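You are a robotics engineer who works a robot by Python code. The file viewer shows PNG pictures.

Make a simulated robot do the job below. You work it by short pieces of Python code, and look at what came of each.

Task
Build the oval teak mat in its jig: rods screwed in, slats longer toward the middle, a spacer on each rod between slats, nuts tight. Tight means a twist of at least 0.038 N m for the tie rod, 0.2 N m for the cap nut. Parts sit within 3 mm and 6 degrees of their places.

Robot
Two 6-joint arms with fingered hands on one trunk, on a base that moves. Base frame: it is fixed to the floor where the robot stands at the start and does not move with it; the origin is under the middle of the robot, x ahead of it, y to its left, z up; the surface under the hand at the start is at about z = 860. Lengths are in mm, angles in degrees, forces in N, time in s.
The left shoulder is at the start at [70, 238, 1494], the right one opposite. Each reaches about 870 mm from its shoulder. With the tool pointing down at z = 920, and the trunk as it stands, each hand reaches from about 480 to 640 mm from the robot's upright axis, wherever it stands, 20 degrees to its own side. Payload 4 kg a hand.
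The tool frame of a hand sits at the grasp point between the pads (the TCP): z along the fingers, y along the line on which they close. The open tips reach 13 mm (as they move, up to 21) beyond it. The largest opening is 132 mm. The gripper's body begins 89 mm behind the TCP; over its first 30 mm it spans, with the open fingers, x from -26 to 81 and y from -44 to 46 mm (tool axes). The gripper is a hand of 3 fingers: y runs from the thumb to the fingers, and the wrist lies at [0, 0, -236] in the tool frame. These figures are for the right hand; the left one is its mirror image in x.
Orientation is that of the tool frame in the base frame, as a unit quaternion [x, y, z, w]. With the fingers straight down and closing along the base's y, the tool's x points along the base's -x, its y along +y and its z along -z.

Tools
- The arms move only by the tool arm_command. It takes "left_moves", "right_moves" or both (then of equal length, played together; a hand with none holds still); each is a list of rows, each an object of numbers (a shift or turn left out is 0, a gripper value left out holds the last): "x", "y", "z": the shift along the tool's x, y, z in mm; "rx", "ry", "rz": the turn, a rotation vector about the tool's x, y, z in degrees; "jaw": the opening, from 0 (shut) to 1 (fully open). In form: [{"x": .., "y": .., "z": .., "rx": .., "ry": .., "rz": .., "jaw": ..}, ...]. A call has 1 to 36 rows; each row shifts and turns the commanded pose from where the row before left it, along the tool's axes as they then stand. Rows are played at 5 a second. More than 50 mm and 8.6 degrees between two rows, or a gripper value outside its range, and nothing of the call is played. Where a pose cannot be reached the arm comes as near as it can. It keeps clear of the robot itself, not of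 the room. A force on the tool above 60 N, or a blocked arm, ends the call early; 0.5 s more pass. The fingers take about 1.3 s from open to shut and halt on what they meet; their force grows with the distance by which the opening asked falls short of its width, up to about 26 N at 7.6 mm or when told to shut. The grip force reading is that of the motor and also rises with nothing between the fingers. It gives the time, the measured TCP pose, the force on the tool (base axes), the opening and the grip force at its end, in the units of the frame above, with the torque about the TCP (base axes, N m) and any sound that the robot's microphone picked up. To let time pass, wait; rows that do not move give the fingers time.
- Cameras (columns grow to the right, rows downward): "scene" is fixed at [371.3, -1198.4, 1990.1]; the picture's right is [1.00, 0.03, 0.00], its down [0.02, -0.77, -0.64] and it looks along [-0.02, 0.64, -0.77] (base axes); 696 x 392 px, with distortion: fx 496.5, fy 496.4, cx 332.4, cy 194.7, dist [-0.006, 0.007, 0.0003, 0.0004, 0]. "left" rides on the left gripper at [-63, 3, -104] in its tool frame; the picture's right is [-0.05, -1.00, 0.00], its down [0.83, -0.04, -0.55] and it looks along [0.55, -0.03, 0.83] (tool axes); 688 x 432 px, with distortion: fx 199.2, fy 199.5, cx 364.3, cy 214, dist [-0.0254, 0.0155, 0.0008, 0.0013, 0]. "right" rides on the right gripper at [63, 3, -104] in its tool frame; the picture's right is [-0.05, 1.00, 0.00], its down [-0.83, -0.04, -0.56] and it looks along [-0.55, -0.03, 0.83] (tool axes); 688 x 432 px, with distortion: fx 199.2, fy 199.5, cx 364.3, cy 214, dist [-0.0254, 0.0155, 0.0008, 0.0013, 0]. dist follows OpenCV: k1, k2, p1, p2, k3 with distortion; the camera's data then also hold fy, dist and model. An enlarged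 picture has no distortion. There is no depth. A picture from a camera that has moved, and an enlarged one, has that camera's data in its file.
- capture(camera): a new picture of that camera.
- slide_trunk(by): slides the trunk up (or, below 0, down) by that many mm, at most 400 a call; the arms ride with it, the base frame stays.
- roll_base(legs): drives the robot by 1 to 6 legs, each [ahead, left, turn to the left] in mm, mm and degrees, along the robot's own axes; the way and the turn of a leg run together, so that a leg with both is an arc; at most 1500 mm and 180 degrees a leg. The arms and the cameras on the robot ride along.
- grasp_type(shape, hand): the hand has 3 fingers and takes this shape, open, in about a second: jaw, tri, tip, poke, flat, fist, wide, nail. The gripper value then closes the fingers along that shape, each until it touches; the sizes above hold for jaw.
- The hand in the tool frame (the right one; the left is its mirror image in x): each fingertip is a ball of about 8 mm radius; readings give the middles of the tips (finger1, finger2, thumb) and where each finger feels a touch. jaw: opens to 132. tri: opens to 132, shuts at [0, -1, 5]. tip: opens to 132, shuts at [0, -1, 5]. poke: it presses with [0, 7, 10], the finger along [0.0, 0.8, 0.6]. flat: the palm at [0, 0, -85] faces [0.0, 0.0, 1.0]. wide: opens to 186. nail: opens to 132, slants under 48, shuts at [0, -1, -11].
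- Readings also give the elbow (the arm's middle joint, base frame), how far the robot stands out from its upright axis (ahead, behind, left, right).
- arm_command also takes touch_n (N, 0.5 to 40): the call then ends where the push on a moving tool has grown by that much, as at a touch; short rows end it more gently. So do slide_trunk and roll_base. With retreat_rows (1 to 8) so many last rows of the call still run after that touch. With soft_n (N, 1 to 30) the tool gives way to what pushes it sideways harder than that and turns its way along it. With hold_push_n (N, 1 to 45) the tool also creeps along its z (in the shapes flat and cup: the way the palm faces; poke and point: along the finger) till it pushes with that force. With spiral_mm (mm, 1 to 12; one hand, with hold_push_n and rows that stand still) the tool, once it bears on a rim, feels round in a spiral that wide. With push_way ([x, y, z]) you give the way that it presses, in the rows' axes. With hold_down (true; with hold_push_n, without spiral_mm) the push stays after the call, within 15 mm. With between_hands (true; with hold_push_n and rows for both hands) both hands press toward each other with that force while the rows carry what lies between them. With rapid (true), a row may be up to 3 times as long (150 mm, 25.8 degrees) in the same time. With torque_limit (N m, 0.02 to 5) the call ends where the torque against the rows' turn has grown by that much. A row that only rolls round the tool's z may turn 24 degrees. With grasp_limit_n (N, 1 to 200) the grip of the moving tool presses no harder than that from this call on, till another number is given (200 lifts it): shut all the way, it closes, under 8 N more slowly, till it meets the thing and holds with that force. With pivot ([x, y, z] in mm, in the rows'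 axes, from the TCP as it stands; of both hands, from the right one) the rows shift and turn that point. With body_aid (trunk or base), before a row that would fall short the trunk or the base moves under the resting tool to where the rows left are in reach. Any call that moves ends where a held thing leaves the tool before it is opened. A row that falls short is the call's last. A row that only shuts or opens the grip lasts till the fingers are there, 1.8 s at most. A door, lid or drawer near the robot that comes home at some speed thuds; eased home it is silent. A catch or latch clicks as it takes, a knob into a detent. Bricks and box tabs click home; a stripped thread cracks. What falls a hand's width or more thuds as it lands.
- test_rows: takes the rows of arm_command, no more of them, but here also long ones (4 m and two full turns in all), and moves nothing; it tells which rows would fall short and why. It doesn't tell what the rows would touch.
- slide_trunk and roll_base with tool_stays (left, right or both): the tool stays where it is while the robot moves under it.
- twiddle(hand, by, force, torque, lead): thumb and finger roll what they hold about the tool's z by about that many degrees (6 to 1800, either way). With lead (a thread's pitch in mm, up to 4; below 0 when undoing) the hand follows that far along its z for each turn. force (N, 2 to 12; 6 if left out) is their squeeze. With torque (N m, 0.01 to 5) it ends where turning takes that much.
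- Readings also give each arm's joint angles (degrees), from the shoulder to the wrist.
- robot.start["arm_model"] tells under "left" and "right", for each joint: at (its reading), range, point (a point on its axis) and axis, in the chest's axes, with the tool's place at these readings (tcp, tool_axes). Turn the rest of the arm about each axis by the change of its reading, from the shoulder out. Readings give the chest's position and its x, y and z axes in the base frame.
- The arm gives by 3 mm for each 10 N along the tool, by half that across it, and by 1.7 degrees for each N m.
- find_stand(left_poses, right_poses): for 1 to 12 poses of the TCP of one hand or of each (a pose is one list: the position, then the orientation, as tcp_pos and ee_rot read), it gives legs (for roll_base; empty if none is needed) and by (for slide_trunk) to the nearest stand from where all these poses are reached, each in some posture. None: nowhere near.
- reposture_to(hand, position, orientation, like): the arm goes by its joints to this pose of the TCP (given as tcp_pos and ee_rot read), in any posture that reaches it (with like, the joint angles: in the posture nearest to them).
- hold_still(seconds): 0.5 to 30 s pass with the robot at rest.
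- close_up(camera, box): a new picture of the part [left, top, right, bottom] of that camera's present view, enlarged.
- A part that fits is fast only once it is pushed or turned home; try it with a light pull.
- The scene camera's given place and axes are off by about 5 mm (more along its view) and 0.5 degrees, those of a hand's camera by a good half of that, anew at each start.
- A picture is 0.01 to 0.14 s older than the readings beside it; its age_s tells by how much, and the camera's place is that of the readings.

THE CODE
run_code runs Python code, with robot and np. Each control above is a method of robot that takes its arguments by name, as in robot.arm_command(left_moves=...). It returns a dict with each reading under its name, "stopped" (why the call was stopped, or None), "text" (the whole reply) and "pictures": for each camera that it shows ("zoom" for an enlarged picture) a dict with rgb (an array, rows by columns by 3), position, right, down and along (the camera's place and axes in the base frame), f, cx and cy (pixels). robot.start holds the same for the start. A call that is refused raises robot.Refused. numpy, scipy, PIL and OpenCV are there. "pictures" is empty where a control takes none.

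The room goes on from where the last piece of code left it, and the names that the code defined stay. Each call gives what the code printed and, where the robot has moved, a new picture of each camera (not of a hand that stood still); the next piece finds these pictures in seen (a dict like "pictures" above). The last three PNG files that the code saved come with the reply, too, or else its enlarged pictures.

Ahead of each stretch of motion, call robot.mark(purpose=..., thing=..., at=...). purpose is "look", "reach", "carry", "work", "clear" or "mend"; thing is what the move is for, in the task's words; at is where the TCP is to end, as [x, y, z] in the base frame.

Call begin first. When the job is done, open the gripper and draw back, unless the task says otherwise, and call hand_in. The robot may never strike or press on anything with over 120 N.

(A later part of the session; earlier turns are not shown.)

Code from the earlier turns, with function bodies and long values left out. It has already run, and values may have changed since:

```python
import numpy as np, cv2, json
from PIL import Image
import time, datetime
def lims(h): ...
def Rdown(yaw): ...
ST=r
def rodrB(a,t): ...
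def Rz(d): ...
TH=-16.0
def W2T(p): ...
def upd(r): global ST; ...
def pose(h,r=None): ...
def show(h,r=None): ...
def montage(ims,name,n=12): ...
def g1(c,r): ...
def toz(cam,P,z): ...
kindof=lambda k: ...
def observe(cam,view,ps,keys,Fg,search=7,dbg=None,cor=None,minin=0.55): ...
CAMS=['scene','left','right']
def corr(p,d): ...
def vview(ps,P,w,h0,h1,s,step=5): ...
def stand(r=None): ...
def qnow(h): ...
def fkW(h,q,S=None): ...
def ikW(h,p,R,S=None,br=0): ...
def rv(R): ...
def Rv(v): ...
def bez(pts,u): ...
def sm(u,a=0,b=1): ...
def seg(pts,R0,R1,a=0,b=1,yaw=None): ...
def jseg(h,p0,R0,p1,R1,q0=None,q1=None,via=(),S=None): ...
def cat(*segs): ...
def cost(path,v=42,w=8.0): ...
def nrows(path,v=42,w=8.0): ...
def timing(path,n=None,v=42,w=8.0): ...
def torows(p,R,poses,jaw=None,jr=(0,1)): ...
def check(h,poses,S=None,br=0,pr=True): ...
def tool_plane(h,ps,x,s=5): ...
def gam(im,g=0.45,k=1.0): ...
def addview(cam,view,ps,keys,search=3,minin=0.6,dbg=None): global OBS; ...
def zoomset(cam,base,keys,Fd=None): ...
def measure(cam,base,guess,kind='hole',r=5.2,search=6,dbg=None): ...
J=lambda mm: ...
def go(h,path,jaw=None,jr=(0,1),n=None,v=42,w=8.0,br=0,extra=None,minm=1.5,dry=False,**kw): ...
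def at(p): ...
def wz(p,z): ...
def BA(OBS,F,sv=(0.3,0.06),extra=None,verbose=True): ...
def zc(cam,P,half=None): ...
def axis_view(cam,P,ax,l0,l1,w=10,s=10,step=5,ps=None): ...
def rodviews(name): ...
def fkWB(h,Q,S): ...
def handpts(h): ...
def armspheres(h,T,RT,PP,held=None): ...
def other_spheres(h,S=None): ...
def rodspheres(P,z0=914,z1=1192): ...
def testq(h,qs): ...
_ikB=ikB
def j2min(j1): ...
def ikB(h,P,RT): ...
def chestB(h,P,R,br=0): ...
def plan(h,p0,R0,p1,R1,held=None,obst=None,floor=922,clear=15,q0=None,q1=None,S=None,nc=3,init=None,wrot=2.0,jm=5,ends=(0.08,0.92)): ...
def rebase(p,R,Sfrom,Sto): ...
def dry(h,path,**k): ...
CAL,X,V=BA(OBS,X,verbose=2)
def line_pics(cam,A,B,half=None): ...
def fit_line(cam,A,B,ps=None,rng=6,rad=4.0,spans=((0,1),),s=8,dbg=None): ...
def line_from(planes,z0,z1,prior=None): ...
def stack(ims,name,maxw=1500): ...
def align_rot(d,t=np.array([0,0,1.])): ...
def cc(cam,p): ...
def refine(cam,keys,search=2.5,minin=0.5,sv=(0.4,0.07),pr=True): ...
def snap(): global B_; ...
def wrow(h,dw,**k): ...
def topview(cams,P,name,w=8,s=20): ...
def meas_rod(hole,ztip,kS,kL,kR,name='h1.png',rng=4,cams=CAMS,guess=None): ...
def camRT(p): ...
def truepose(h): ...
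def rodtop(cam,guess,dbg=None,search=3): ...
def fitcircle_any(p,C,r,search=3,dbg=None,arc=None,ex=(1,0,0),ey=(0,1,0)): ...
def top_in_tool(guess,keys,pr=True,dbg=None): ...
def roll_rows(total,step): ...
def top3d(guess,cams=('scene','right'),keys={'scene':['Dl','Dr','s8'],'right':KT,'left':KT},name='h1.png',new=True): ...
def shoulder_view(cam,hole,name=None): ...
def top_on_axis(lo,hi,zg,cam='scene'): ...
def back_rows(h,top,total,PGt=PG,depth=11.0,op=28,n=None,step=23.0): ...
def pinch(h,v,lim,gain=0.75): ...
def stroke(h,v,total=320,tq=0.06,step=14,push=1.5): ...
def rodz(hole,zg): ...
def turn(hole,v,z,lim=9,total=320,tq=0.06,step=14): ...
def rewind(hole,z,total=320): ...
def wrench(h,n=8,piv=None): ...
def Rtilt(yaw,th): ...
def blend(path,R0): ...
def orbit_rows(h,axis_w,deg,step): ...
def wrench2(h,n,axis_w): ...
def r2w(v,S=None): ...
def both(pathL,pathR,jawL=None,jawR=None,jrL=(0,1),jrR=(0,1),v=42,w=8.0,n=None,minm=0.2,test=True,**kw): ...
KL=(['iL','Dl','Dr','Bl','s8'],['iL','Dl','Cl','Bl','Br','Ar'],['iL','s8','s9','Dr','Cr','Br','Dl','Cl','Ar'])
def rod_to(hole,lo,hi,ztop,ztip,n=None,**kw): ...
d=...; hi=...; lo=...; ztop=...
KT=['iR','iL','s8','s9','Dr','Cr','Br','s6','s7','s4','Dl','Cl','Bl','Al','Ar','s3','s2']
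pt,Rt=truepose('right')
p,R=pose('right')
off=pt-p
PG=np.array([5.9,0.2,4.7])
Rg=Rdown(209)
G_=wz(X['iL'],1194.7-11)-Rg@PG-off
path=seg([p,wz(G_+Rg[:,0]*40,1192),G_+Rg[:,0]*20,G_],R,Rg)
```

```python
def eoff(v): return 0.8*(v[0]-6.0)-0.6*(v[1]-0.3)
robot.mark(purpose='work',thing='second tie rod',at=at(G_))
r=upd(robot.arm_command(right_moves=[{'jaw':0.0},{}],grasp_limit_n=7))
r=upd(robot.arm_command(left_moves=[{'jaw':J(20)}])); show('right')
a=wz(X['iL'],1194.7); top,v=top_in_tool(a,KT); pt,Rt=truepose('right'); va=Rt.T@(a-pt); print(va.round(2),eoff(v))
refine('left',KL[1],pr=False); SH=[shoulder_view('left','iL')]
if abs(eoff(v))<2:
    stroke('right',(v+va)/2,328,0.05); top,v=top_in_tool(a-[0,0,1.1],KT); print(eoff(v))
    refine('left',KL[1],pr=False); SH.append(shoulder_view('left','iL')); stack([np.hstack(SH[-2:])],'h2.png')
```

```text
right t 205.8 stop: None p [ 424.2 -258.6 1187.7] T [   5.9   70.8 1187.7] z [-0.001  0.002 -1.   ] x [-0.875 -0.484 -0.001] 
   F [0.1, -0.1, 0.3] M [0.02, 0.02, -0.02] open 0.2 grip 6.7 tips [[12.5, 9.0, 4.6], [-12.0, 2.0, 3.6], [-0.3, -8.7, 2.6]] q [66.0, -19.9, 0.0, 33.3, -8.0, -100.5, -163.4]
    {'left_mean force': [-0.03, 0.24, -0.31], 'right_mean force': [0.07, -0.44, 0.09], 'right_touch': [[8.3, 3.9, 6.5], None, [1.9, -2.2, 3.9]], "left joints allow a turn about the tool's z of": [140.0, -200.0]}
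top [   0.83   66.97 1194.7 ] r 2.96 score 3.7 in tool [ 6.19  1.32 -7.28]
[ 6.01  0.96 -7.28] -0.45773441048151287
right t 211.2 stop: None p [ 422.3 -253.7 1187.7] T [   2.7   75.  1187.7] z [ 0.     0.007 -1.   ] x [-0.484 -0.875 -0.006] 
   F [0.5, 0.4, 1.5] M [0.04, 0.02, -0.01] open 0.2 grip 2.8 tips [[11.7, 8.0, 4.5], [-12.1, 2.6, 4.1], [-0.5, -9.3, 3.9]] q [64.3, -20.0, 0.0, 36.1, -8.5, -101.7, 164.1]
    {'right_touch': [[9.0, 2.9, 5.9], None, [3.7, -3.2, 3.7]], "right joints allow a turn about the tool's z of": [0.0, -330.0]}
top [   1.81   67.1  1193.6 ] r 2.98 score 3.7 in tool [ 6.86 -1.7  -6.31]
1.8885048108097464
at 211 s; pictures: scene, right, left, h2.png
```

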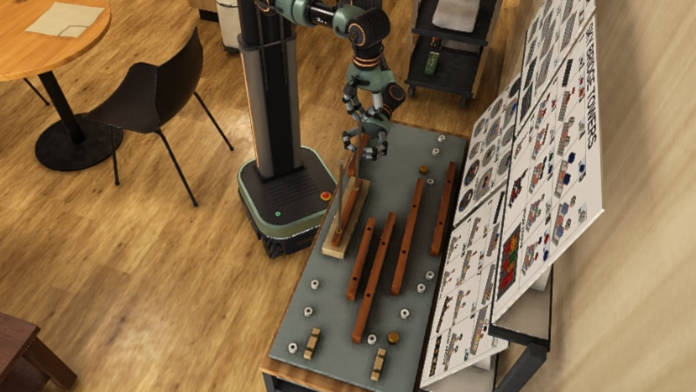

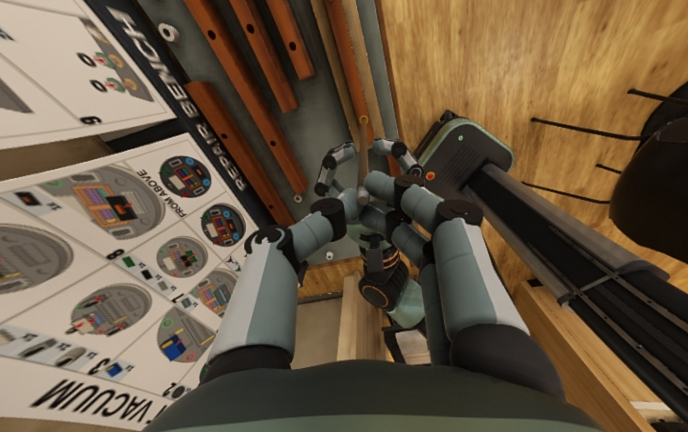

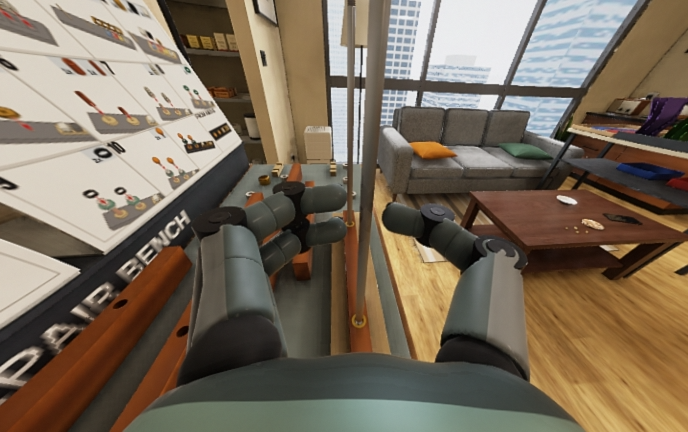

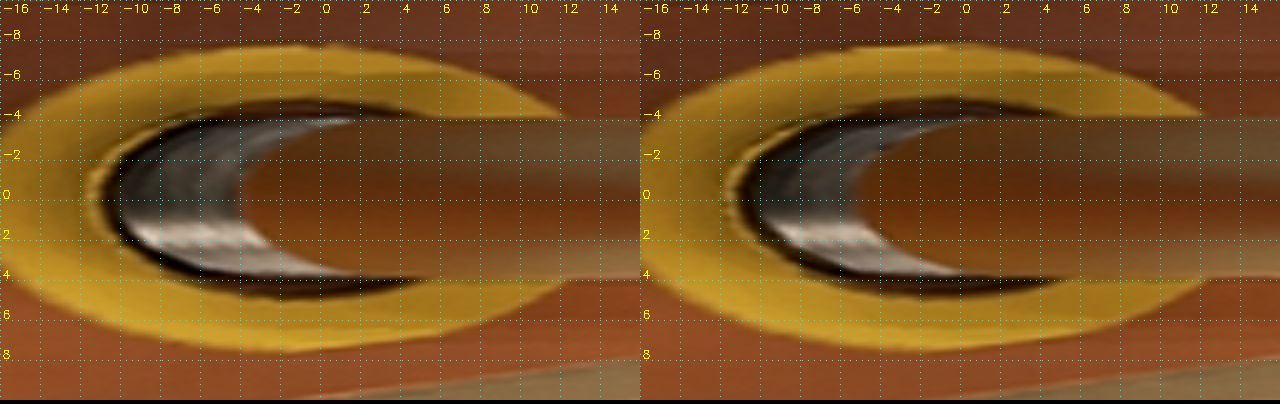

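```python
def cycle(hole,z,back,total,tq=0.05,step=14,lim=7):
    a=wz(X[hole],z)
    rows=[{'jaw':J(28)}]+back_rows('right',a,back,PGt=PG); rows[-2]['jaw']=J(22); rows[-1]['jaw']=J(16)
    r=upd(robot.arm_command(right_moves=rows)); top,v=top_in_tool(a,KT); print('e',round(eoff(v),2),r['right_joint angles'][-1])
    for k in range(2):
        if abs(eoff(v))<1.5 and np.linalg.norm(v[:2]-PG[:2])<3.2: break
        d=(v[:2]-PG[:2])*0.7; r=upd(robot.arm_command(right_moves=[{'x':round(float(d[0]),2),'y':round(float(d[1]),2)},{}])); top,v=top_in_tool(a,KT); print('e',round(eoff(v),2))
    r=upd(robot.arm_command(right_moves=[{'jaw':0.0},{}],grasp_limit_n=lim))
    top,v=top_in_tool(a,KT); pt,Rt=truepose('right'); va=Rt.T@(a-pt); print('e',round(eoff(v),2))
    if abs(eoff(v))>2.4: return False
    stroke('right',(v+va)/2,total,tq,step); top,v=top_in_tool(a-[0,0,1.25*total/360],KT); print('e',round(eoff(v),2))
    refine('left',KL[1],pr=False); SH.append(shoulder_view('left',hole)); stack([np.hstack(SH[-2:])],'h2.png')
    return 'right_touch' in ST and ST['stopped'] is None
ok=cycle('iL',1193.6,328,328)
if ok: ok=cycle('iL',1192.5,328,328)
print(ok)
```

```text
top [   1.23   66.88 1193.6 ] r 2.95 score 2.8 in tool [ 7.98  0.39 -7.22]
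e 1.53 -163.5
top [   1.08   66.89 1193.6 ] r 2.96 score 2.6 in tool [ 5.59  2.   -8.17]
e -1.35
top [   2.62   67.18 1193.6 ] r 2.97 score 4.3 in tool [ 3.88  1.2  -8.23]
e -2.24
right t 223.5 stop: None p [ 421.8 -257.6 1180. ] T [   3.3   71.1 1180. ] z [-0.003  0.001 -1.   ] x [-0.484 -0.875  0.001] 
   F [-0.5, -2.0, 1.0] M [-0.01, 0.0, 0.01] open 0.0 grip 6.9 tips [[12.1, -1.4, 3.2], [-12.4, 3.6, 5.0], [-0.8, -3.9, 2.9]] q [64.8, -19.8, 0.0, 34.1, -8.5, -100.0, 164.1]
    {'right_touch': [[5.6, 5.4, -0.5], None, None], "right joints allow a turn about the tool's z of": [0.0, -330.0]}
top [   1.15   65.08 1192.46] r 2.98 score 1.5 in tool [  6.11   0.8  -11.28]
e -0.21
top [   1.65   67.38 1192.5 ] r 3.0 score 2.6 in tool [ 5.33 -0.76 -8.48]
e 0.09 -163.6
top [   0.63   67.68 1192.5 ] r 3.0 score 3.9 in tool [ 7.18  0.59 -9.3 ]
e 0.77
right t 238.1 stop: None p [ 420.7 -256.2 1183.4] T [   1.9   72.1 1183.4] z [-0.003  0.001 -1.   ] x [-0.484 -0.875  0.001] 
   F [0.0, -1.8, 1.4] M [0.01, 0.03, 0.02] open 0.1 grip 7.1 tips [[12.2, 9.0, 5.8], [-11.9, 4.2, 3.6], [-0.1, -7.4, 3.8]] q [63.7, -20.1, 0.0, 36.5, -9.1, -101.4, 164.1]
    {'right_touch': [[7.9, 5.4, 6.0], None, [3.2, -1.3, 5.4]], "right joints allow a turn about the tool's z of": [0.0, -330.0]}
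top [  -0.18   67.54 1191.36] r 3.01 score 3.9 in tool [ 5.43  2.6  -8.27]
e -1.83
True
at 238 s; pictures: scene, right, h2.png
```

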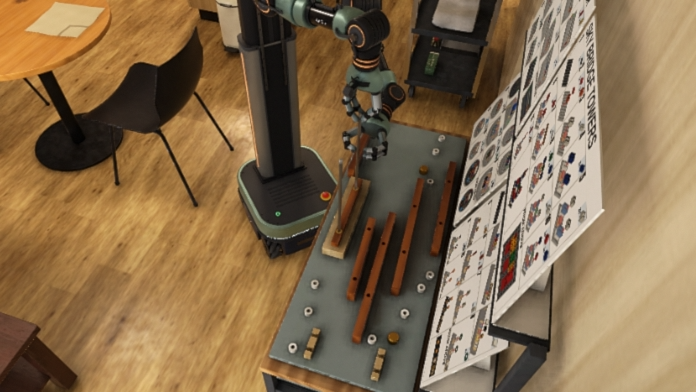

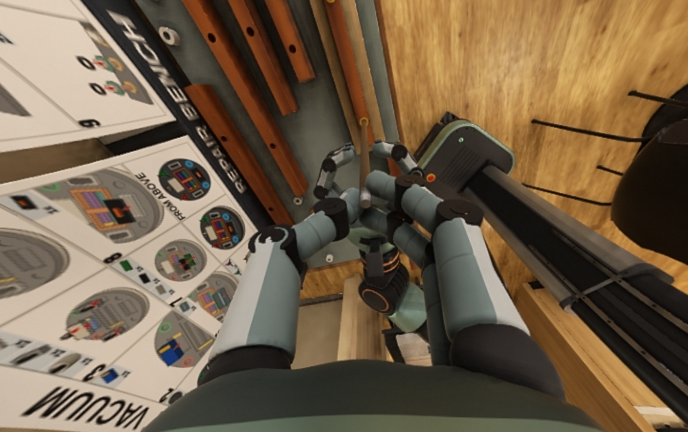

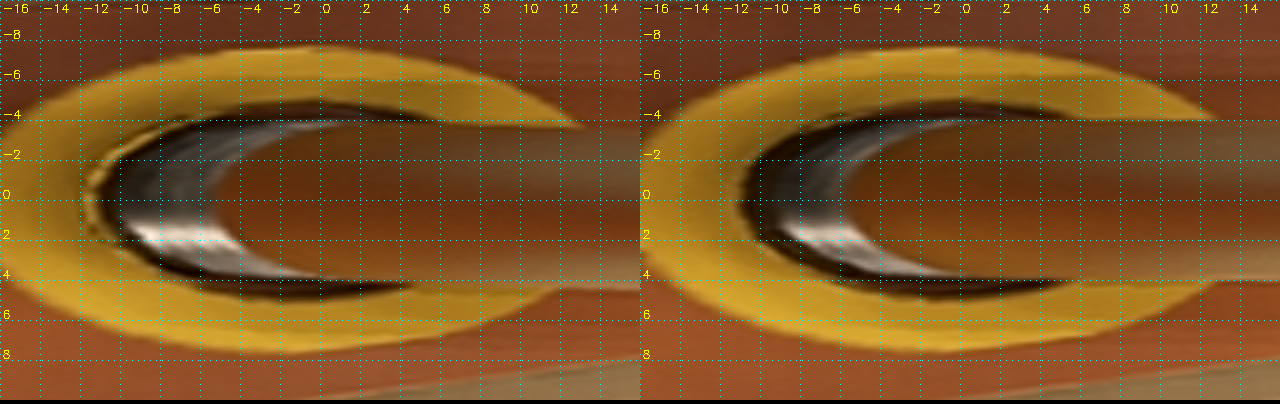

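```python
def cycle(hole,z,back,total,tq=0.05,step=14,lim=7):
    a=wz(X[hole],z)
    rows=[{'jaw':J(28)}]+back_rows('right',a,back,PGt=PG); rows[-2]['jaw']=J(22); rows[-1]['jaw']=J(14)
    r=upd(robot.arm_command(right_moves=rows)); top,v=top_in_tool(a,KT); print('e',round(eoff(v),2),r['right_joint angles'][-1])
    for k in range(3):
        rows=[]
        if abs(eoff(v))>1.7 or np.linalg.norm(v[:2]-PG[:2])>3.2:
            d=(v[:2]-PG[:2])*0.55; rows=([{'jaw':J(10)}] if k else [])+[{'x':round(float(d[0]),2),'y':round(float(d[1]),2)}]
        r=upd(robot.arm_command(right_moves=rows+[{'jaw':0.0},{}],grasp_limit_n=lim))
        top,v=top_in_tool(a,KT); pt,Rt=truepose('right'); va=Rt.T@(a-pt); print('closed e',round(eoff(v),2),va.round(1))
        if abs(eoff(v))<=1.7: break
    else: return False
    stroke('right',(v+va)/2,total,tq,step); top,v=top_in_tool(a-[0,0,1.25*total/360],KT); print('e',round(eoff(v),2))
    refine('left',KL[1],pr=False); SH.append(shoulder_view('left',hole)); stack([np.hstack(SH[-2:])],'h2.png')
    t=ST.get('right_touch',[None]*3); return t[0] is not None and t[2] is not None and ST['stopped'] is None
ok=cycle('iL',1192.5,328,328)
if ok: ok=cycle('iL',1191.4,328,328)
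print(ok)
```

```text
top [   0.94   66.74 1192.5 ] r 2.96 score 2.7 in tool [ 6.52 -1.48 -5.24]
e 1.49 -164.2
top [  -2.05   66.79 1192.5 ] r 2.97 score 3.4 in tool [ 7.86  1.02 -7.09]
closed e 1.06 [ 5.5 -1.3 -7.1]
right t 249.9 stop: None p [ 420.7 -254.2 1184.4] T [   1.3   74.  1184.4] z [-0.003  0.001 -1.   ] x [-0.482 -0.876  0.001] 
   F [0.8, 0.5, 1.4] M [-0.02, -0.01, 0.0] open 0.2 grip 6.5 tips [[11.7, 9.0, 5.3], [-12.4, 4.5, 2.9], [0.6, -5.8, 4.2]] q [63.2, -20.1, 0.0, 37.5, -9.1, -101.9, 163.5]
    {'right_touch': [[9.2, 4.9, 5.9], None, [3.4, -2.1, 4.0]], "right joints allow a turn about the tool's z of": [0.0, -330.0]}
top [  -1.16   66.27 1191.36] r 2.97 score 3.7 in tool [ 8.14  1.76 -6.05]
e 0.83
top [   1.04   66.63 1191.4 ] r 2.96 score 2.7 in tool [ 5.37 -0.28 -8.52]
e -0.15 -164.1
top [  -0.35   67.02 1191.4 ] r 2.97 score 3.9 in tool [ 5.82  1.76 -8.2 ]
closed e -1.02 [ 4.8  0.5 -8.2]
right t 261.4 stop: None p [ 419.1 -257.6 1180.5] T [   0.7   70.3 1180.5] z [-0.001  0.002 -1.   ] x [-0.482 -0.876 -0.001] 
   F [-0.1, -1.7, 2.9] M [-0.06, 0.01, 0.03] open 0.0 grip 5.7 tips [[12.6, 9.0, 5.3], [-12.0, 6.0, 3.0], [0.1, -7.5, 3.9]] q [63.6, -19.9, 0.0, 36.4, -8.9, -101.1, 163.7]
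    {'right_touch': [[6.5, 5.2, 5.1], None, [2.2, -1.8, 5.2]], "right joints allow a turn about the tool's z of": [0.0, -330.0]}
top [  -1.68   67.14 1190.26] r 2.97 score 3.9 in tool [ 3.76  2.36 -9.33]
e -3.03
True
at 261 s; pictures: scene, h2.png
```

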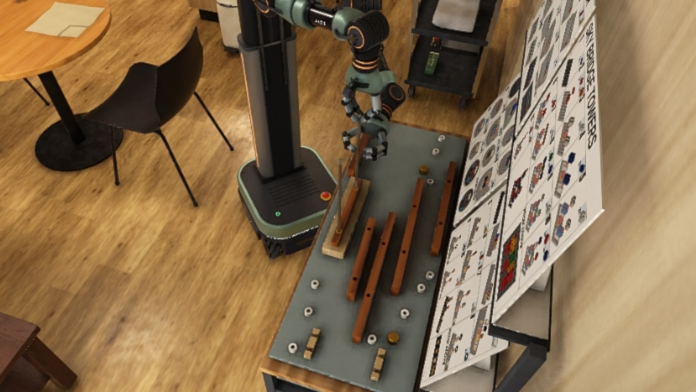

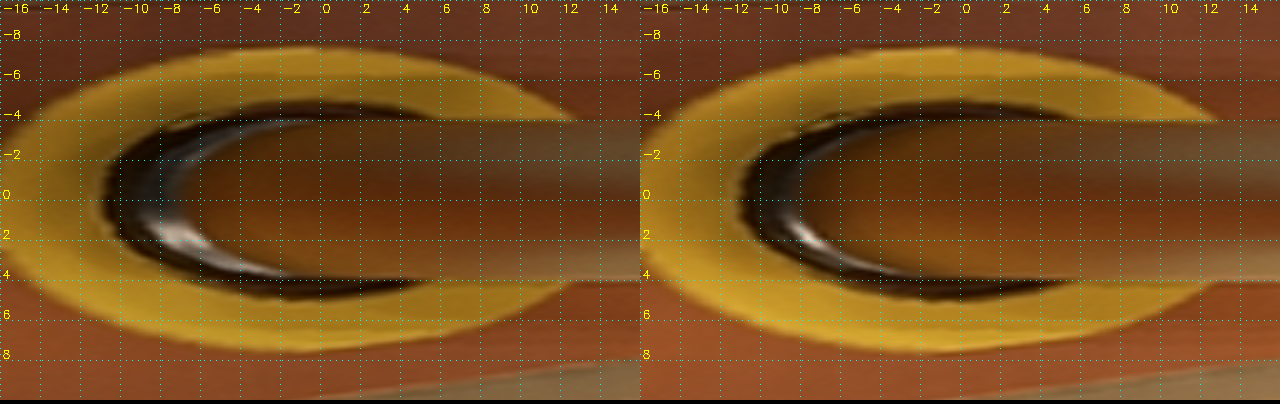

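```python
ok=cycle('iL',1190.3,275,125,tq=0.035,step=10); print(ok)
```

```text
top [   0.78   66.72 1190.3 ] r 2.98 score 3.8 in tool [ 5.82 -2.54 -6.48]
e 1.56 -110.8
top [   0.45   67.1  1190.3 ] r 2.95 score 4.5 in tool [ 5.75 -0.71 -4.62]
closed e 0.4 [ 5.  -0.9 -4.6]
right t 270.2 stop: None p [ 415.  -265.2 1181.7] T [  -1.1   61.9 1181.7] z [-0.001  0.004 -1.   ] x [0.855 0.518 0.001] 
   F [-1.4, -2.7, 2.0] M [-0.02, 0.01, -0.01] open 0.0 grip 4.7 tips [[13.1, 7.7, 6.3], [-11.7, 4.3, 3.8], [-0.6, -7.6, 4.2]] q [64.7, -18.9, 0.0, 35.0, -8.0, -100.7, 13.2]
    {'right_touch': [[9.8, 3.4, 7.6], None, [4.5, -3.4, 3.5]], "right joints allow a turn about the tool's z of": [160.0, -180.0]}
top [   3.94   67.52 1189.87] r 2.97 score 6.0 in tool [ 7.56 -0.78 -8.4 ]
e 1.9
True
at 270 s; pictures: scene, right, h2.png
```

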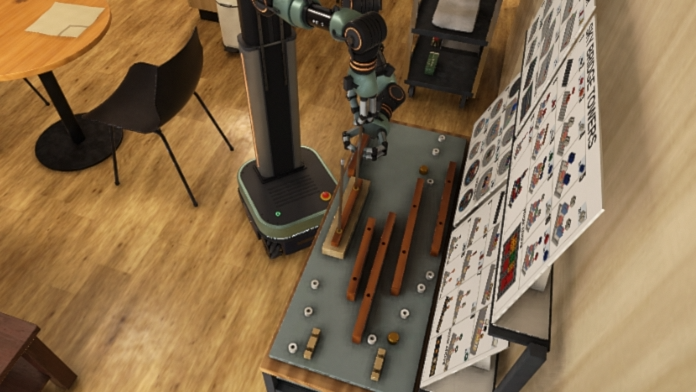

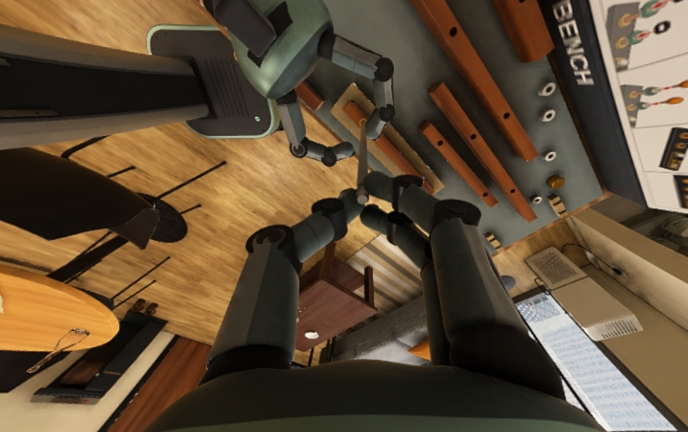

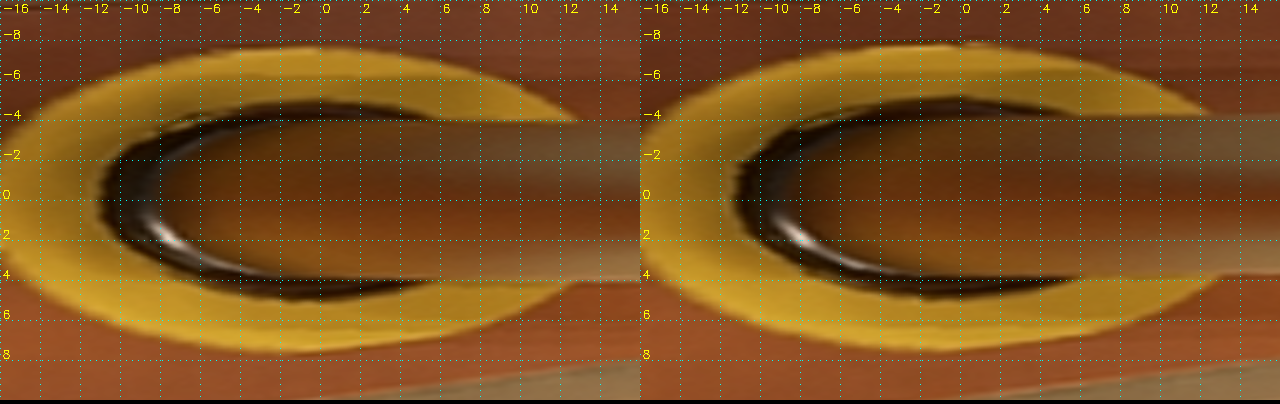

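```python
AXP=wz(X['iL'],1172); PVV=np.array([0,0.3,3.5])
r=upd(robot.arm_command(right_moves=[{'jaw':J(20)}]))
snap(); refine('right',KT,pr=False); pt,Rt=truepose('right'); p,R=pose('right'); off=pt-p
Rg=Rtilt(33,46); G_=AXP-Rg@PVV-off; print(ikW('right',G_,Rg))
path=seg([p,G_],R,Rg)
if dry('right',path,w=7.5):
    go('right',path,jaw=(20,15),jr=(0.7,1),w=7.5,minm=0.2)
    snap(); refine('right',KT,pr=False); pt,Rt=truepose('right'); v=Rt.T@(AXP-pt); print('axis in tool',v.round(1))
    if abs(v[0]*0.69+(v[2]-4.3)*0.72)<3 and abs(v[1])<3:
        rows=orbit_rows('right',AXP,-42,3); t=robot.test_rows(right_moves=rows)['text'].split('\n')[0]; print(t)
        if t.startswith('every'):
            r=upd(robot.arm_command(right_moves=[{'jaw':0.0},{}],grasp_limit_n=20)); show('right')
            r=upd(robot.arm_command(right_moves=rows,torque_limit=0.08)); show('right')
            wrench2('right',8,AXP)
    snap(); Image.fromarray(zc('right',AXP+[0,0,10])['rgb']).save('h1.png')
```

```text
(array([ 58.34700491,  -2.51817505,  34.32385184,  44.81259951, -93.6247908 ,   0.43586171]), np.float64(8.161925919802826))
every row is in reach
right 9 rows; min margin 4.2 at 0 [ 66. -18.  32.  -5. -98.  13.] max joint step 7.5 end [ 58.  -3.  34.  45. -94.   0.]
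right t 274.3 stop: None p [ 415.8 -260.6 1175. ] T [  -1.6   66.5 1175. ] z [ 0.603  0.391 -0.696] x [0.584 0.378 0.718] 
   F [-0.3, -0.5, -0.8] M [0.02, 0.01, 0.02] open 16.0 grip 0.0 tips [[11.1, 15.9, 4.2], [-12.1, 15.4, 5.4], [-0.2, -17.0, 3.8]] q [56.4, -2.6, 0.0, 38.8, 44.6, -95.1, 2.1]
    {"right joints allow a turn about the tool's z of": [170.0, -170.0]}
   err [-0.4  1.1  0.6] [-0.03  0.08 -0.05]
axis in tool [-0.9  0.7  3.3]
every row is in reach
right t 275.8 stop: None p [ 416.  -260.6 1174.6] T [  -1.4   66.6 1174.6] z [ 0.6    0.389 -0.699] x [0.587 0.38  0.715] 
   F [0.0, 0.9, 0.5] M [-0.1, 0.07, 0.0] open 1.1 grip 20.1 tips [[12.0, 5.1, 4.8], [-13.1, 7.8, 4.9], [0.4, -8.1, 3.2]] q [56.3, -2.6, 0.0, 38.9, 44.5, -95.1, 2.1]
    {'left_mean force': [0.22, 0.13, 0.01], 'right_mean force': [-0.1, 0.2, -0.02], 'right_touch': [[7.5, 3.4, 1.2], [-8.7, 3.3, 10.3], [0.3, -3.1, 4.0]], "right joints allow a turn about the tool's z of": [170.0, -170.0]}
right t 279.5 stop: None p [ 415.2 -260.1 1175. ] T [  -2.3   66.9 1175. ] z [ 0.709 -0.111 -0.697] x [ 0.689 -0.103  0.717] 
   F [1.5, 0.0, -0.4] M [-0.05, 0.1, -0.01] open 0.6 grip 19.5 tips [[11.6, 4.9, 3.2], [-13.1, 7.8, 4.9], [0.4, -8.1, 3.2]] q [30.0, -9.3, 0.0, 84.9, 25.4, -83.6, 44.0]
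    {'right_touch': [[7.7, 3.4, -0.3], [-9.0, 4.1, 8.5], [-0.1, -3.3, 3.2]], "right joints allow a turn about the tool's z of": [120.0, -210.0]}
F [-0.16  0.03 -0.39] M [-0.039  0.096  0.036] Mz 0.036 +- 0.010
at 284 s; pictures: scene, right, h1.png
```

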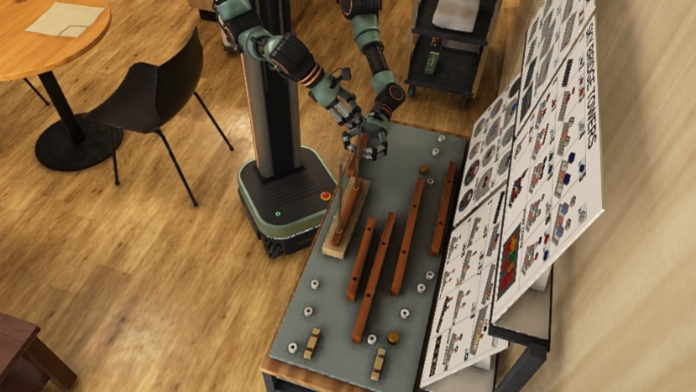

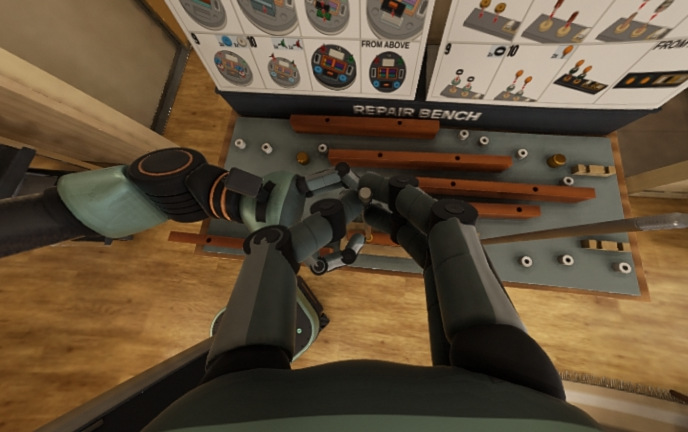

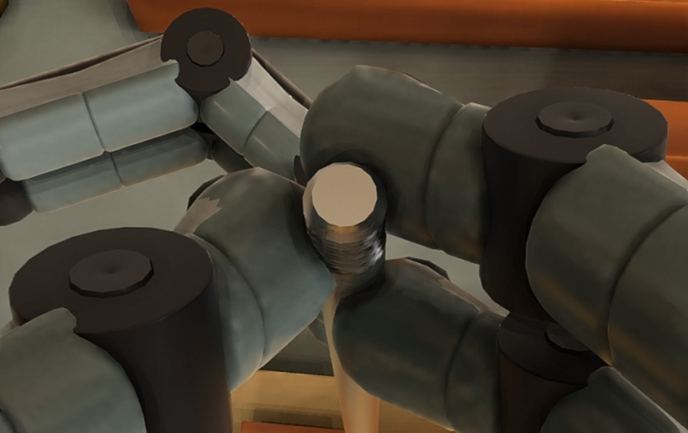

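```python
refine('right',KT,pr=False)
rows=orbit_rows('right',AXP,38,7.7)
r=upd(robot.arm_command(right_moves=[{'jaw':J(12)}]+rows))
snap(); refine('right',KT,pr=False); pt,Rt=truepose('right'); v=Rt.T@(AXP-pt); print('axis in tool',v.round(1))
rows=orbit_rows('right',AXP,-37,2.5)
r=upd(robot.arm_command(right_moves=[{'jaw':0.0},{}],grasp_limit_n=20)); show('right')
r=upd(robot.arm_command(right_moves=rows,torque_limit=0.08)); show('right')
wrench2('right',12,AXP)
snap(); Image.fromarray(zc('right',AXP+[0,0,10])['rgb']).save('h1.png')
```

```text
axis in tool [-1.4 -2.2  2.9]
right t 287.5 stop: None p [ 417.8 -262.9 1175.1] T [   1.    64.9 1175.1] z [ 0.63   0.349 -0.694] x [0.607 0.336 0.72 ] 
   F [0.8, 0.4, -0.1] M [-0.02, -0.01, 0.02] open 2.5 grip 13.4 tips [[12.2, 5.6, 4.5], [-11.9, 5.7, 4.4], [-0.9, -10.0, 2.9]] q [53.0, -2.7, 0.0, 45.4, 44.6, -94.6, 7.0]
    {'left_mean force': [-0.08, 0.14, -0.01], 'right_mean force': [-0.05, 0.23, 0.2], 'right_touch': [[9.1, 1.8, 1.8], [-7.7, 4.1, 11.9], [0.9, -4.3, 4.3]], "right joints allow a turn about the tool's z of": [160.0, -170.0]}
right t 292.5 stop: None p [ 414.8 -260.9 1175.4] T [  -2.5   66.  1175.4] z [ 0.713 -0.097 -0.694] x [ 0.688 -0.091  0.72 ] 
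   F [0.1, 1.4, 1.0] M [-0.06, 0.07, 0.02] open 1.4 grip 20.0 tips [[11.6, 5.7, 4.8], [-11.9, 7.2, 5.0], [0.7, -8.8, 2.8]] q [30.5, -8.7, 0.0, 84.1, 27.0, -83.7, 43.2]
    {'right_touch': [[7.2, 3.0, 2.0], [-7.2, 3.9, 11.8], [0.9, -3.4, 3.7]], "right joints allow a turn about the tool's z of": [130.0, -210.0]}
F [0.61 1.79 0.82] M [-0.082  0.042  0.073] Mz 0.065 +- 0.004
at 299 s; pictures: scene, h1.png
```

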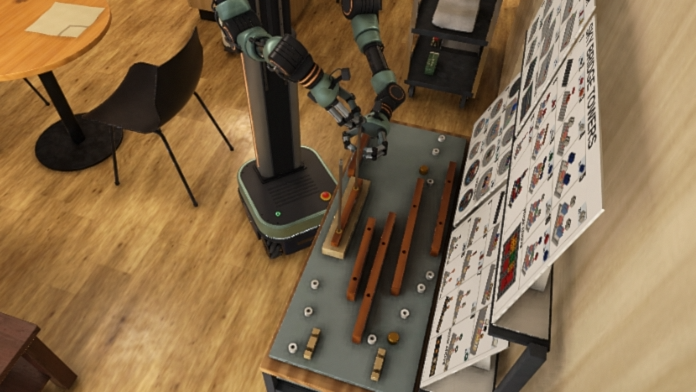

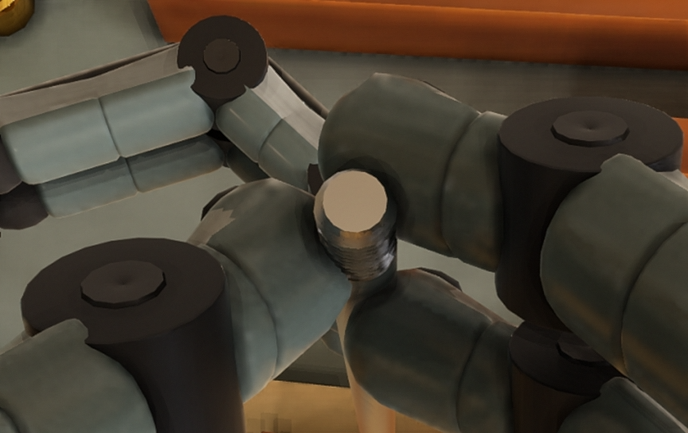

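```python
UPT=np.array([-np.sin(np.radians(20.5)),np.sin(np.radians(6.5)),0]); UPT[2]=-np.sqrt(1-UPT@UPT)   # world-up in the right tool frame for a spacer grip
def Rsp(yaw,up=None):
    """leaning grip; tool x points (horizontally) along yaw, the wrist leans that way"""
    up=UPT if up is None else up
    ex=np.array([1.,0,0]); ex=ex-up*(ex@up); ex/=np.linalg.norm(ex); ey=np.cross(up,ex)
    return Rz(yaw)@np.array([ex,ey,up])
print(Rsp(180).round(2))
gx=np.arange(-200,821,20); gy=np.arange(-1000,101,20); GX,GY=np.meshgrid(gx,gy,indexing='ij'); G2=np.c_[GX.ravel(),GY.ravel()]
def mp(z,R):
    q,m=chestB('right',np.c_[G2,np.full(len(G2),z)],R); L=lims('right')
    mg=np.minimum(q-L[:,0],L[:,1]-q)[:,:5]; mg[:,2]=np.minimum(mg[:,2],(q[:,2]-18)/2); mg=np.minimum(mg.min(1),q[:,1]-j2min(q[:,0])); mg[m<-90]=-99
    return mg.reshape(GX.shape)
t=time.time(); AZ=np.arange(0,360,15)
MD={z:mp(z,Rdown(180)) for z in(880,960,1010,1060,1110,1160,1205,1235)}
MT={z:np.array([mp(z,Rsp(a)) for a in AZ]) for z in(885,930,1000,1070,1140,1205)}
print(time.time()-t)
from scipy.ndimage import map_coordinates as mc
def look(M,S,P):
    d=np.einsum('nij,nj->ni',rodrB([0,0,1],np.radians(-S[:,2])),np.c_[P[0]-S[:,0],P[1]-S[:,1],np.zeros(len(S))])
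    co=[(d[:,0]-gx[0])/20,(d[:,1]-gy[0])/20]
    return mc(M,co,order=1,cval=-99) if M.ndim==2 else np.array([mc(m,co,order=1,cval=-99) for m in M])
GS=np.array([[a,b,ps] for a in range(-800,1,20) for b in range(-900,901,20) for ps in range(-60,121,10)],float)
dx=np.maximum(0,-62-GS[:,0]); dy=np.maximum(0,np.maximum(GS[:,1]-440,-485-GS[:,1])); GS=GS[np.hypot(dx,dy)>330]
SLC={s:(W2T(X[s+'l'])+W2T(X[s+'r']))[:2]/2 for s in 'ABCD'}; SLC['E']=np.array([-34,304.])
NUT={'n1':np.array([171,234.]),'n2':np.array([211,-333.])}
FE={}
pickD0=MD[880]; pickDany=np.max([MD[z] for z in(880,960,1010,1060,1110,1160,1205)],0)
for k,P in {**SLC,**NUT}.items(): FE['p'+k]=look(pickDany,GS,P); FE['p'+k+'^']=look(pickD0,GS,P)
pickTany=np.max([MT[z] for z in MT],0)
for i in range(1,11):
    P=W2T(X['s%d'%i]); FE['ps%d'%i]=look(pickTany,GS,P).max(0); FE['ps%d^'%i]=look(MT[885],GS,P).max(0)
for k in('iL','iR'):
    P=W2T(X[k]); FE['t'+k]=look(MT[1205],GS,P).max(0); FE['t'+k+'^']=look(np.min([MT[z] for z in(930,1000,1070,1140,1205)],0),GS,P).max(0); FE['n'+k]=look(MD[1205],GS,P)
Pc=(W2T(X['iL'])+W2T(X['iR']))/2
FE['slat']=look(MD[1235],GS,Pc); FE['slat^']=look(np.min([MD[z] for z in(960,1010,1060,1110,1160,1205,1235)],0),GS,Pc)
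def query(keys,n=4,near=None):
    m=np.min([FE[k] for k in keys],0); o=np.argsort(-m)[:n]; print(keys,[(GS[i].tolist(),round(m[i],1)) for i in o])
query(['ps1^','ps2^','tiL^','tiR^','slat^','pE^']); query(['ps1','ps2','ps3','tiL^','tiR^','slat^','pA']); query(['ps1^','ps2^','ps3^','tiL^','tiR^','slat^','pA'])
query(['ps1','ps2','ps3','tiL','tiR','slat','pA','pB'])
query(['ps%d'%i for i in range(4,11)]+['tiL','tiR','slat','pB','pC','pD']); query(['ps%d'%i for i in range(4,11)]+['tiL','tiR','slat','pC','pD']); query(['ps%d'%i for i in range(4,11)]+['tiL^','tiR^','slat^','pC','pD'])
```

```text
[[-0.94 -0.04  0.35]
 [ 0.    0.99  0.12]
 [-0.35  0.11 -0.93]]
44.217207193374634
['ps1^', 'ps2^', 'tiL^', 'tiR^', 'slat^', 'pE^'] [([-420.0, 580.0, 0.0], np.float64(11.5)), ([-420.0, 560.0, 0.0], np.float64(10.3)), ([-320.0, 660.0, -10.0], np.float64(8.7)), ([-420.0, 540.0, 0.0], np.float64(8.6))]
['ps1', 'ps2', 'ps3', 'tiL^', 'tiR^', 'slat^', 'pA'] [([-420.0, 480.0, 0.0], np.float64(8.6)), ([-420.0, 460.0, 0.0], np.float64(8.5)), ([-420.0, 500.0, 0.0], np.float64(6.3)), ([-400.0, 420.0, 0.0], np.float64(5.7))]
['ps1^', 'ps2^', 'ps3^', 'tiL^', 'tiR^', 'slat^', 'pA'] [([-420.0, 500.0, 0.0], np.float64(5.2)), ([-340.0, 620.0, -10.0], np.float64(4.3)), ([-420.0, 480.0, 0.0], np.float64(3.7)), ([-420.0, 520.0, 0.0], np.float64(2.4))]
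['ps1', 'ps2', 'ps3', 'tiL', 'tiR', 'slat', 'pA', 'pB'] [([-420.0, 480.0, 0.0], np.float64(8.6)), ([-420.0, 460.0, 0.0], np.float64(8.5)), ([-420.0, 500.0, 0.0], np.float64(6.3)), ([-20.0, 780.0, -30.0], np.float64(6.2))]
['ps4', 'ps5', 'ps6', 'ps7', 'ps8', 'ps9', 'ps10', 'tiL', 'tiR', 'slat', 'pB', 'pC', 'pD'] [([-560.0, 160.0, 30.0], np.float64(9.3)), ([-560.0, -440.0, 90.0], np.float64(9.0)), ([-440.0, -620.0, 110.0], np.float64(8.0)), ([-380.0, -620.0, 110.0], np.float64(8.0))]
['ps4', 'ps5', 'ps6', 'ps7', 'ps8', 'ps9', 'ps10', 'tiL', 'tiR', 'slat', 'pC', 'pD'] [([-600.0, -440.0, 90.0], np.float64(12.4)), ([-400.0, -720.0, 120.0], np.float64(11.3)), ([-540.0, -540.0, 100.0], np.float64(10.6)), ([-480.0, -640.0, 110.0], np.float64(10.4))]
['ps4', 'ps5', 'ps6', 'ps7', 'ps8', 'ps9', 'ps10', 'tiL^', 'tiR^', 'slat^', 'pC', 'pD'] [([-560.0, -540.0, 100.0], np.float64(8.6)), ([-380.0, -620.0, 110.0], np.float64(8.0)), ([-460.0, -540.0, 100.0], np.float64(8.0)), ([-640.0, -140.0, 60.0], np.float64(7.5))]
at 299 s; pictures: none, as the robot has not moved
```

```python
def ikB(h,P,RT):
    out=_ikB(h,P,RT); return [(q,np.minimum(np.minimum(m,q[:,1]-j2min(q[:,0])),np.where(m<-90,-99,(82-q[:,1])/2))) for q,m in out]
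def mp(z,R):
    q,m=chestB('right',np.c_[G2,np.full(len(G2),z)],R); L=lims('right')
    mg=np.minimum(q-L[:,0],L[:,1]-q)[:,:5]; mg[:,2]=np.minimum(mg[:,2],(q[:,2]-18)/2); mg=np.minimum(np.minimum(mg.min(1),q[:,1]-j2min(q[:,0])),(82-q[:,1])/2); mg[m<-90]=-30
    return np.maximum(mg,-30).reshape(GX.shape)
MD={z:mp(z,Rdown(180)) for z in(880,960,1010,1060,1110,1160,1205,1235)}
MT={z:np.array([mp(z,Rsp(a)) for a in AZ]) for z in(885,930,1000,1070,1140,1205)}
pickD0=MD[880]; pickDany=np.max([MD[z] for z in(880,960,1010,1060,1110,1160,1205)],0); pickTany=np.max([MT[z] for z in MT],0)
for k,P in {**SLC,**NUT}.items(): FE['p'+k]=look(pickDany,GS,P); FE['p'+k+'^']=look(pickD0,GS,P)
for i in range(1,11):
    P=W2T(X['s%d'%i]); FE['ps%d'%i]=look(pickTany,GS,P).max(0); FE['ps%d^'%i]=look(MT[885],GS,P).max(0)
for k in('iL','iR'):
    P=W2T(X[k]); FE['t'+k]=look(MT[1205],GS,P).max(0); FE['t'+k+'^']=look(np.min([MT[z] for z in(930,1000,1070,1140,1205)],0),GS,P).max(0); FE['n'+k]=look(MD[1205],GS,P)
FE['slat']=look(MD[1235],GS,Pc); FE['slat^']=look(np.min([MD[z] for z in(960,1010,1060,1110,1160,1205,1235)],0),GS,Pc)
def query(keys,n=4):
    m=np.min([FE[k] for k in keys],0); o=np.argsort(-m)[:n]; print(keys,'\n   ',[(GS[i].astype(int).tolist(),float(round(m[i],1))) for i in o])
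T3=['tiL^','tiR^','slat^']
query(['ps1^','ps2^','pE^']+T3); query(['ps1','ps2','ps3','pA']+T3); query(['ps1^','ps2^','ps3^','pE^','pn1']+T3); query(['ps1','ps2','ps3','pA','pB']+T3)
R7=['ps%d'%i for i in range(4,11)]
query(R7+['tiL','tiR','slat','pB','pC','pD']); query(R7+T3+['pB','pC','pD']); query(R7+T3+['pC','pD']); query(R7+['tiL^','tiR^']);query([k+'^' for k in R7[2:]]+T3+['pC^','pD^'])
query(['pn2','niL']); query(['pn2','niR']); query(['pn1','niL']); query(['pn1','niR'])
```

```text
['ps1^', 'ps2^', 'pE^', 'tiL^', 'tiR^', 'slat^'] 
    [([-440, 580, 0], 6.8), ([-440, 600, 0], 6.8), ([-440, 560, 0], 6.7), ([-440, 540, 0], 6.7)]
['ps1', 'ps2', 'ps3', 'pA', 'tiL^', 'tiR^', 'slat^'] 
    [([-420, 460, 0], 5.3), ([-420, 440, 0], 4.5), ([-340, 620, -10], 4.3), ([-420, 480, 0], 3.9)]
['ps1^', 'ps2^', 'ps3^', 'pE^', 'pn1', 'tiL^', 'tiR^', 'slat^'] 
    [([-440, 540, 0], 6.7), ([-440, 520, 0], 6.0), ([-340, 620, -10], 5.6), ([-320, 660, -10], 5.3)]
['ps1', 'ps2', 'ps3', 'pA', 'pB', 'tiL^', 'tiR^', 'slat^'] 
    [([-420, 460, 0], 5.3), ([-420, 440, 0], 4.5), ([-420, 480, 0], 3.9), ([-400, 420, 0], 3.8)]
['ps4', 'ps5', 'ps6', 'ps7', 'ps8', 'ps9', 'ps10', 'tiL', 'tiR', 'slat', 'pB', 'pC', 'pD'] 
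    [([-180, -800, 120], 4.9), ([-320, -720, 120], 4.2), ([-400, 400, 0], 4.0), ([-300, -720, 120], 2.9)]
['ps4', 'ps5', 'ps6', 'ps7', 'ps8', 'ps9', 'ps10', 'tiL^', 'tiR^', 'slat^', 'pB', 'pC', 'pD'] 
    [([-400, 400, 0], 4.0), ([-560, 160, 30], 2.9), ([-560, -360, 80], 2.8), ([-560, -340, 80], 2.5)]
['ps4', 'ps5', 'ps6', 'ps7', 'ps8', 'ps9', 'ps10', 'tiL^', 'tiR^', 'slat^', 'pC', 'pD'] 
    [([-400, 400, 0], 4.0), ([-560, 160, 30], 2.9), ([-560, -360, 80], 2.8), ([-600, -480, 90], 2.7)]
['ps4', 'ps5', 'ps6', 'ps7', 'ps8', 'ps9', 'ps10', 'tiL^', 'tiR^'] 
    [([-580, -400, 70], 12.6), ([-480, -500, 80], 12.5), ([-460, -500, 80], 12.5), ([-560, -400, 70], 12.4)]
['ps6^', 'ps7^', 'ps8^', 'ps9^', 'ps10^', 'tiL^', 'tiR^', 'slat^', 'pC^', 'pD^'] 
    [([-560, -360, 80], 2.8), ([-560, -340, 80], 2.5), ([-460, -560, 100], 2.0), ([-440, -640, 110], 1.9)]
['pn2', 'niL'] 
    [([-400, -660, 120], 9.8), ([-440, -640, 110], 9.8), ([-540, -460, 70], 9.7), ([-620, -360, 60], 9.6)]
['pn2', 'niR'] 
    [([-540, -620, 70], 9.7), ([-580, -640, 80], 9.6), ([-280, -880, 120], 9.6), ([-220, -820, 100], 9.3)]
['pn1', 'niL'] 
    [([-40, 900, -30], 11.0), ([-180, 880, -20], 10.9), ([-320, 840, -10], 10.8), ([-200, 880, -20], 10.6)]
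['pn1', 'niR'] 
    [([-440, 620, 0], 11.2), ([-320, 680, -10], 10.8), ([-460, 600, 0], 10.6), ([-440, 600, 0], 10.5)]
at 299 s; pictures: none, as the robot has not moved
```

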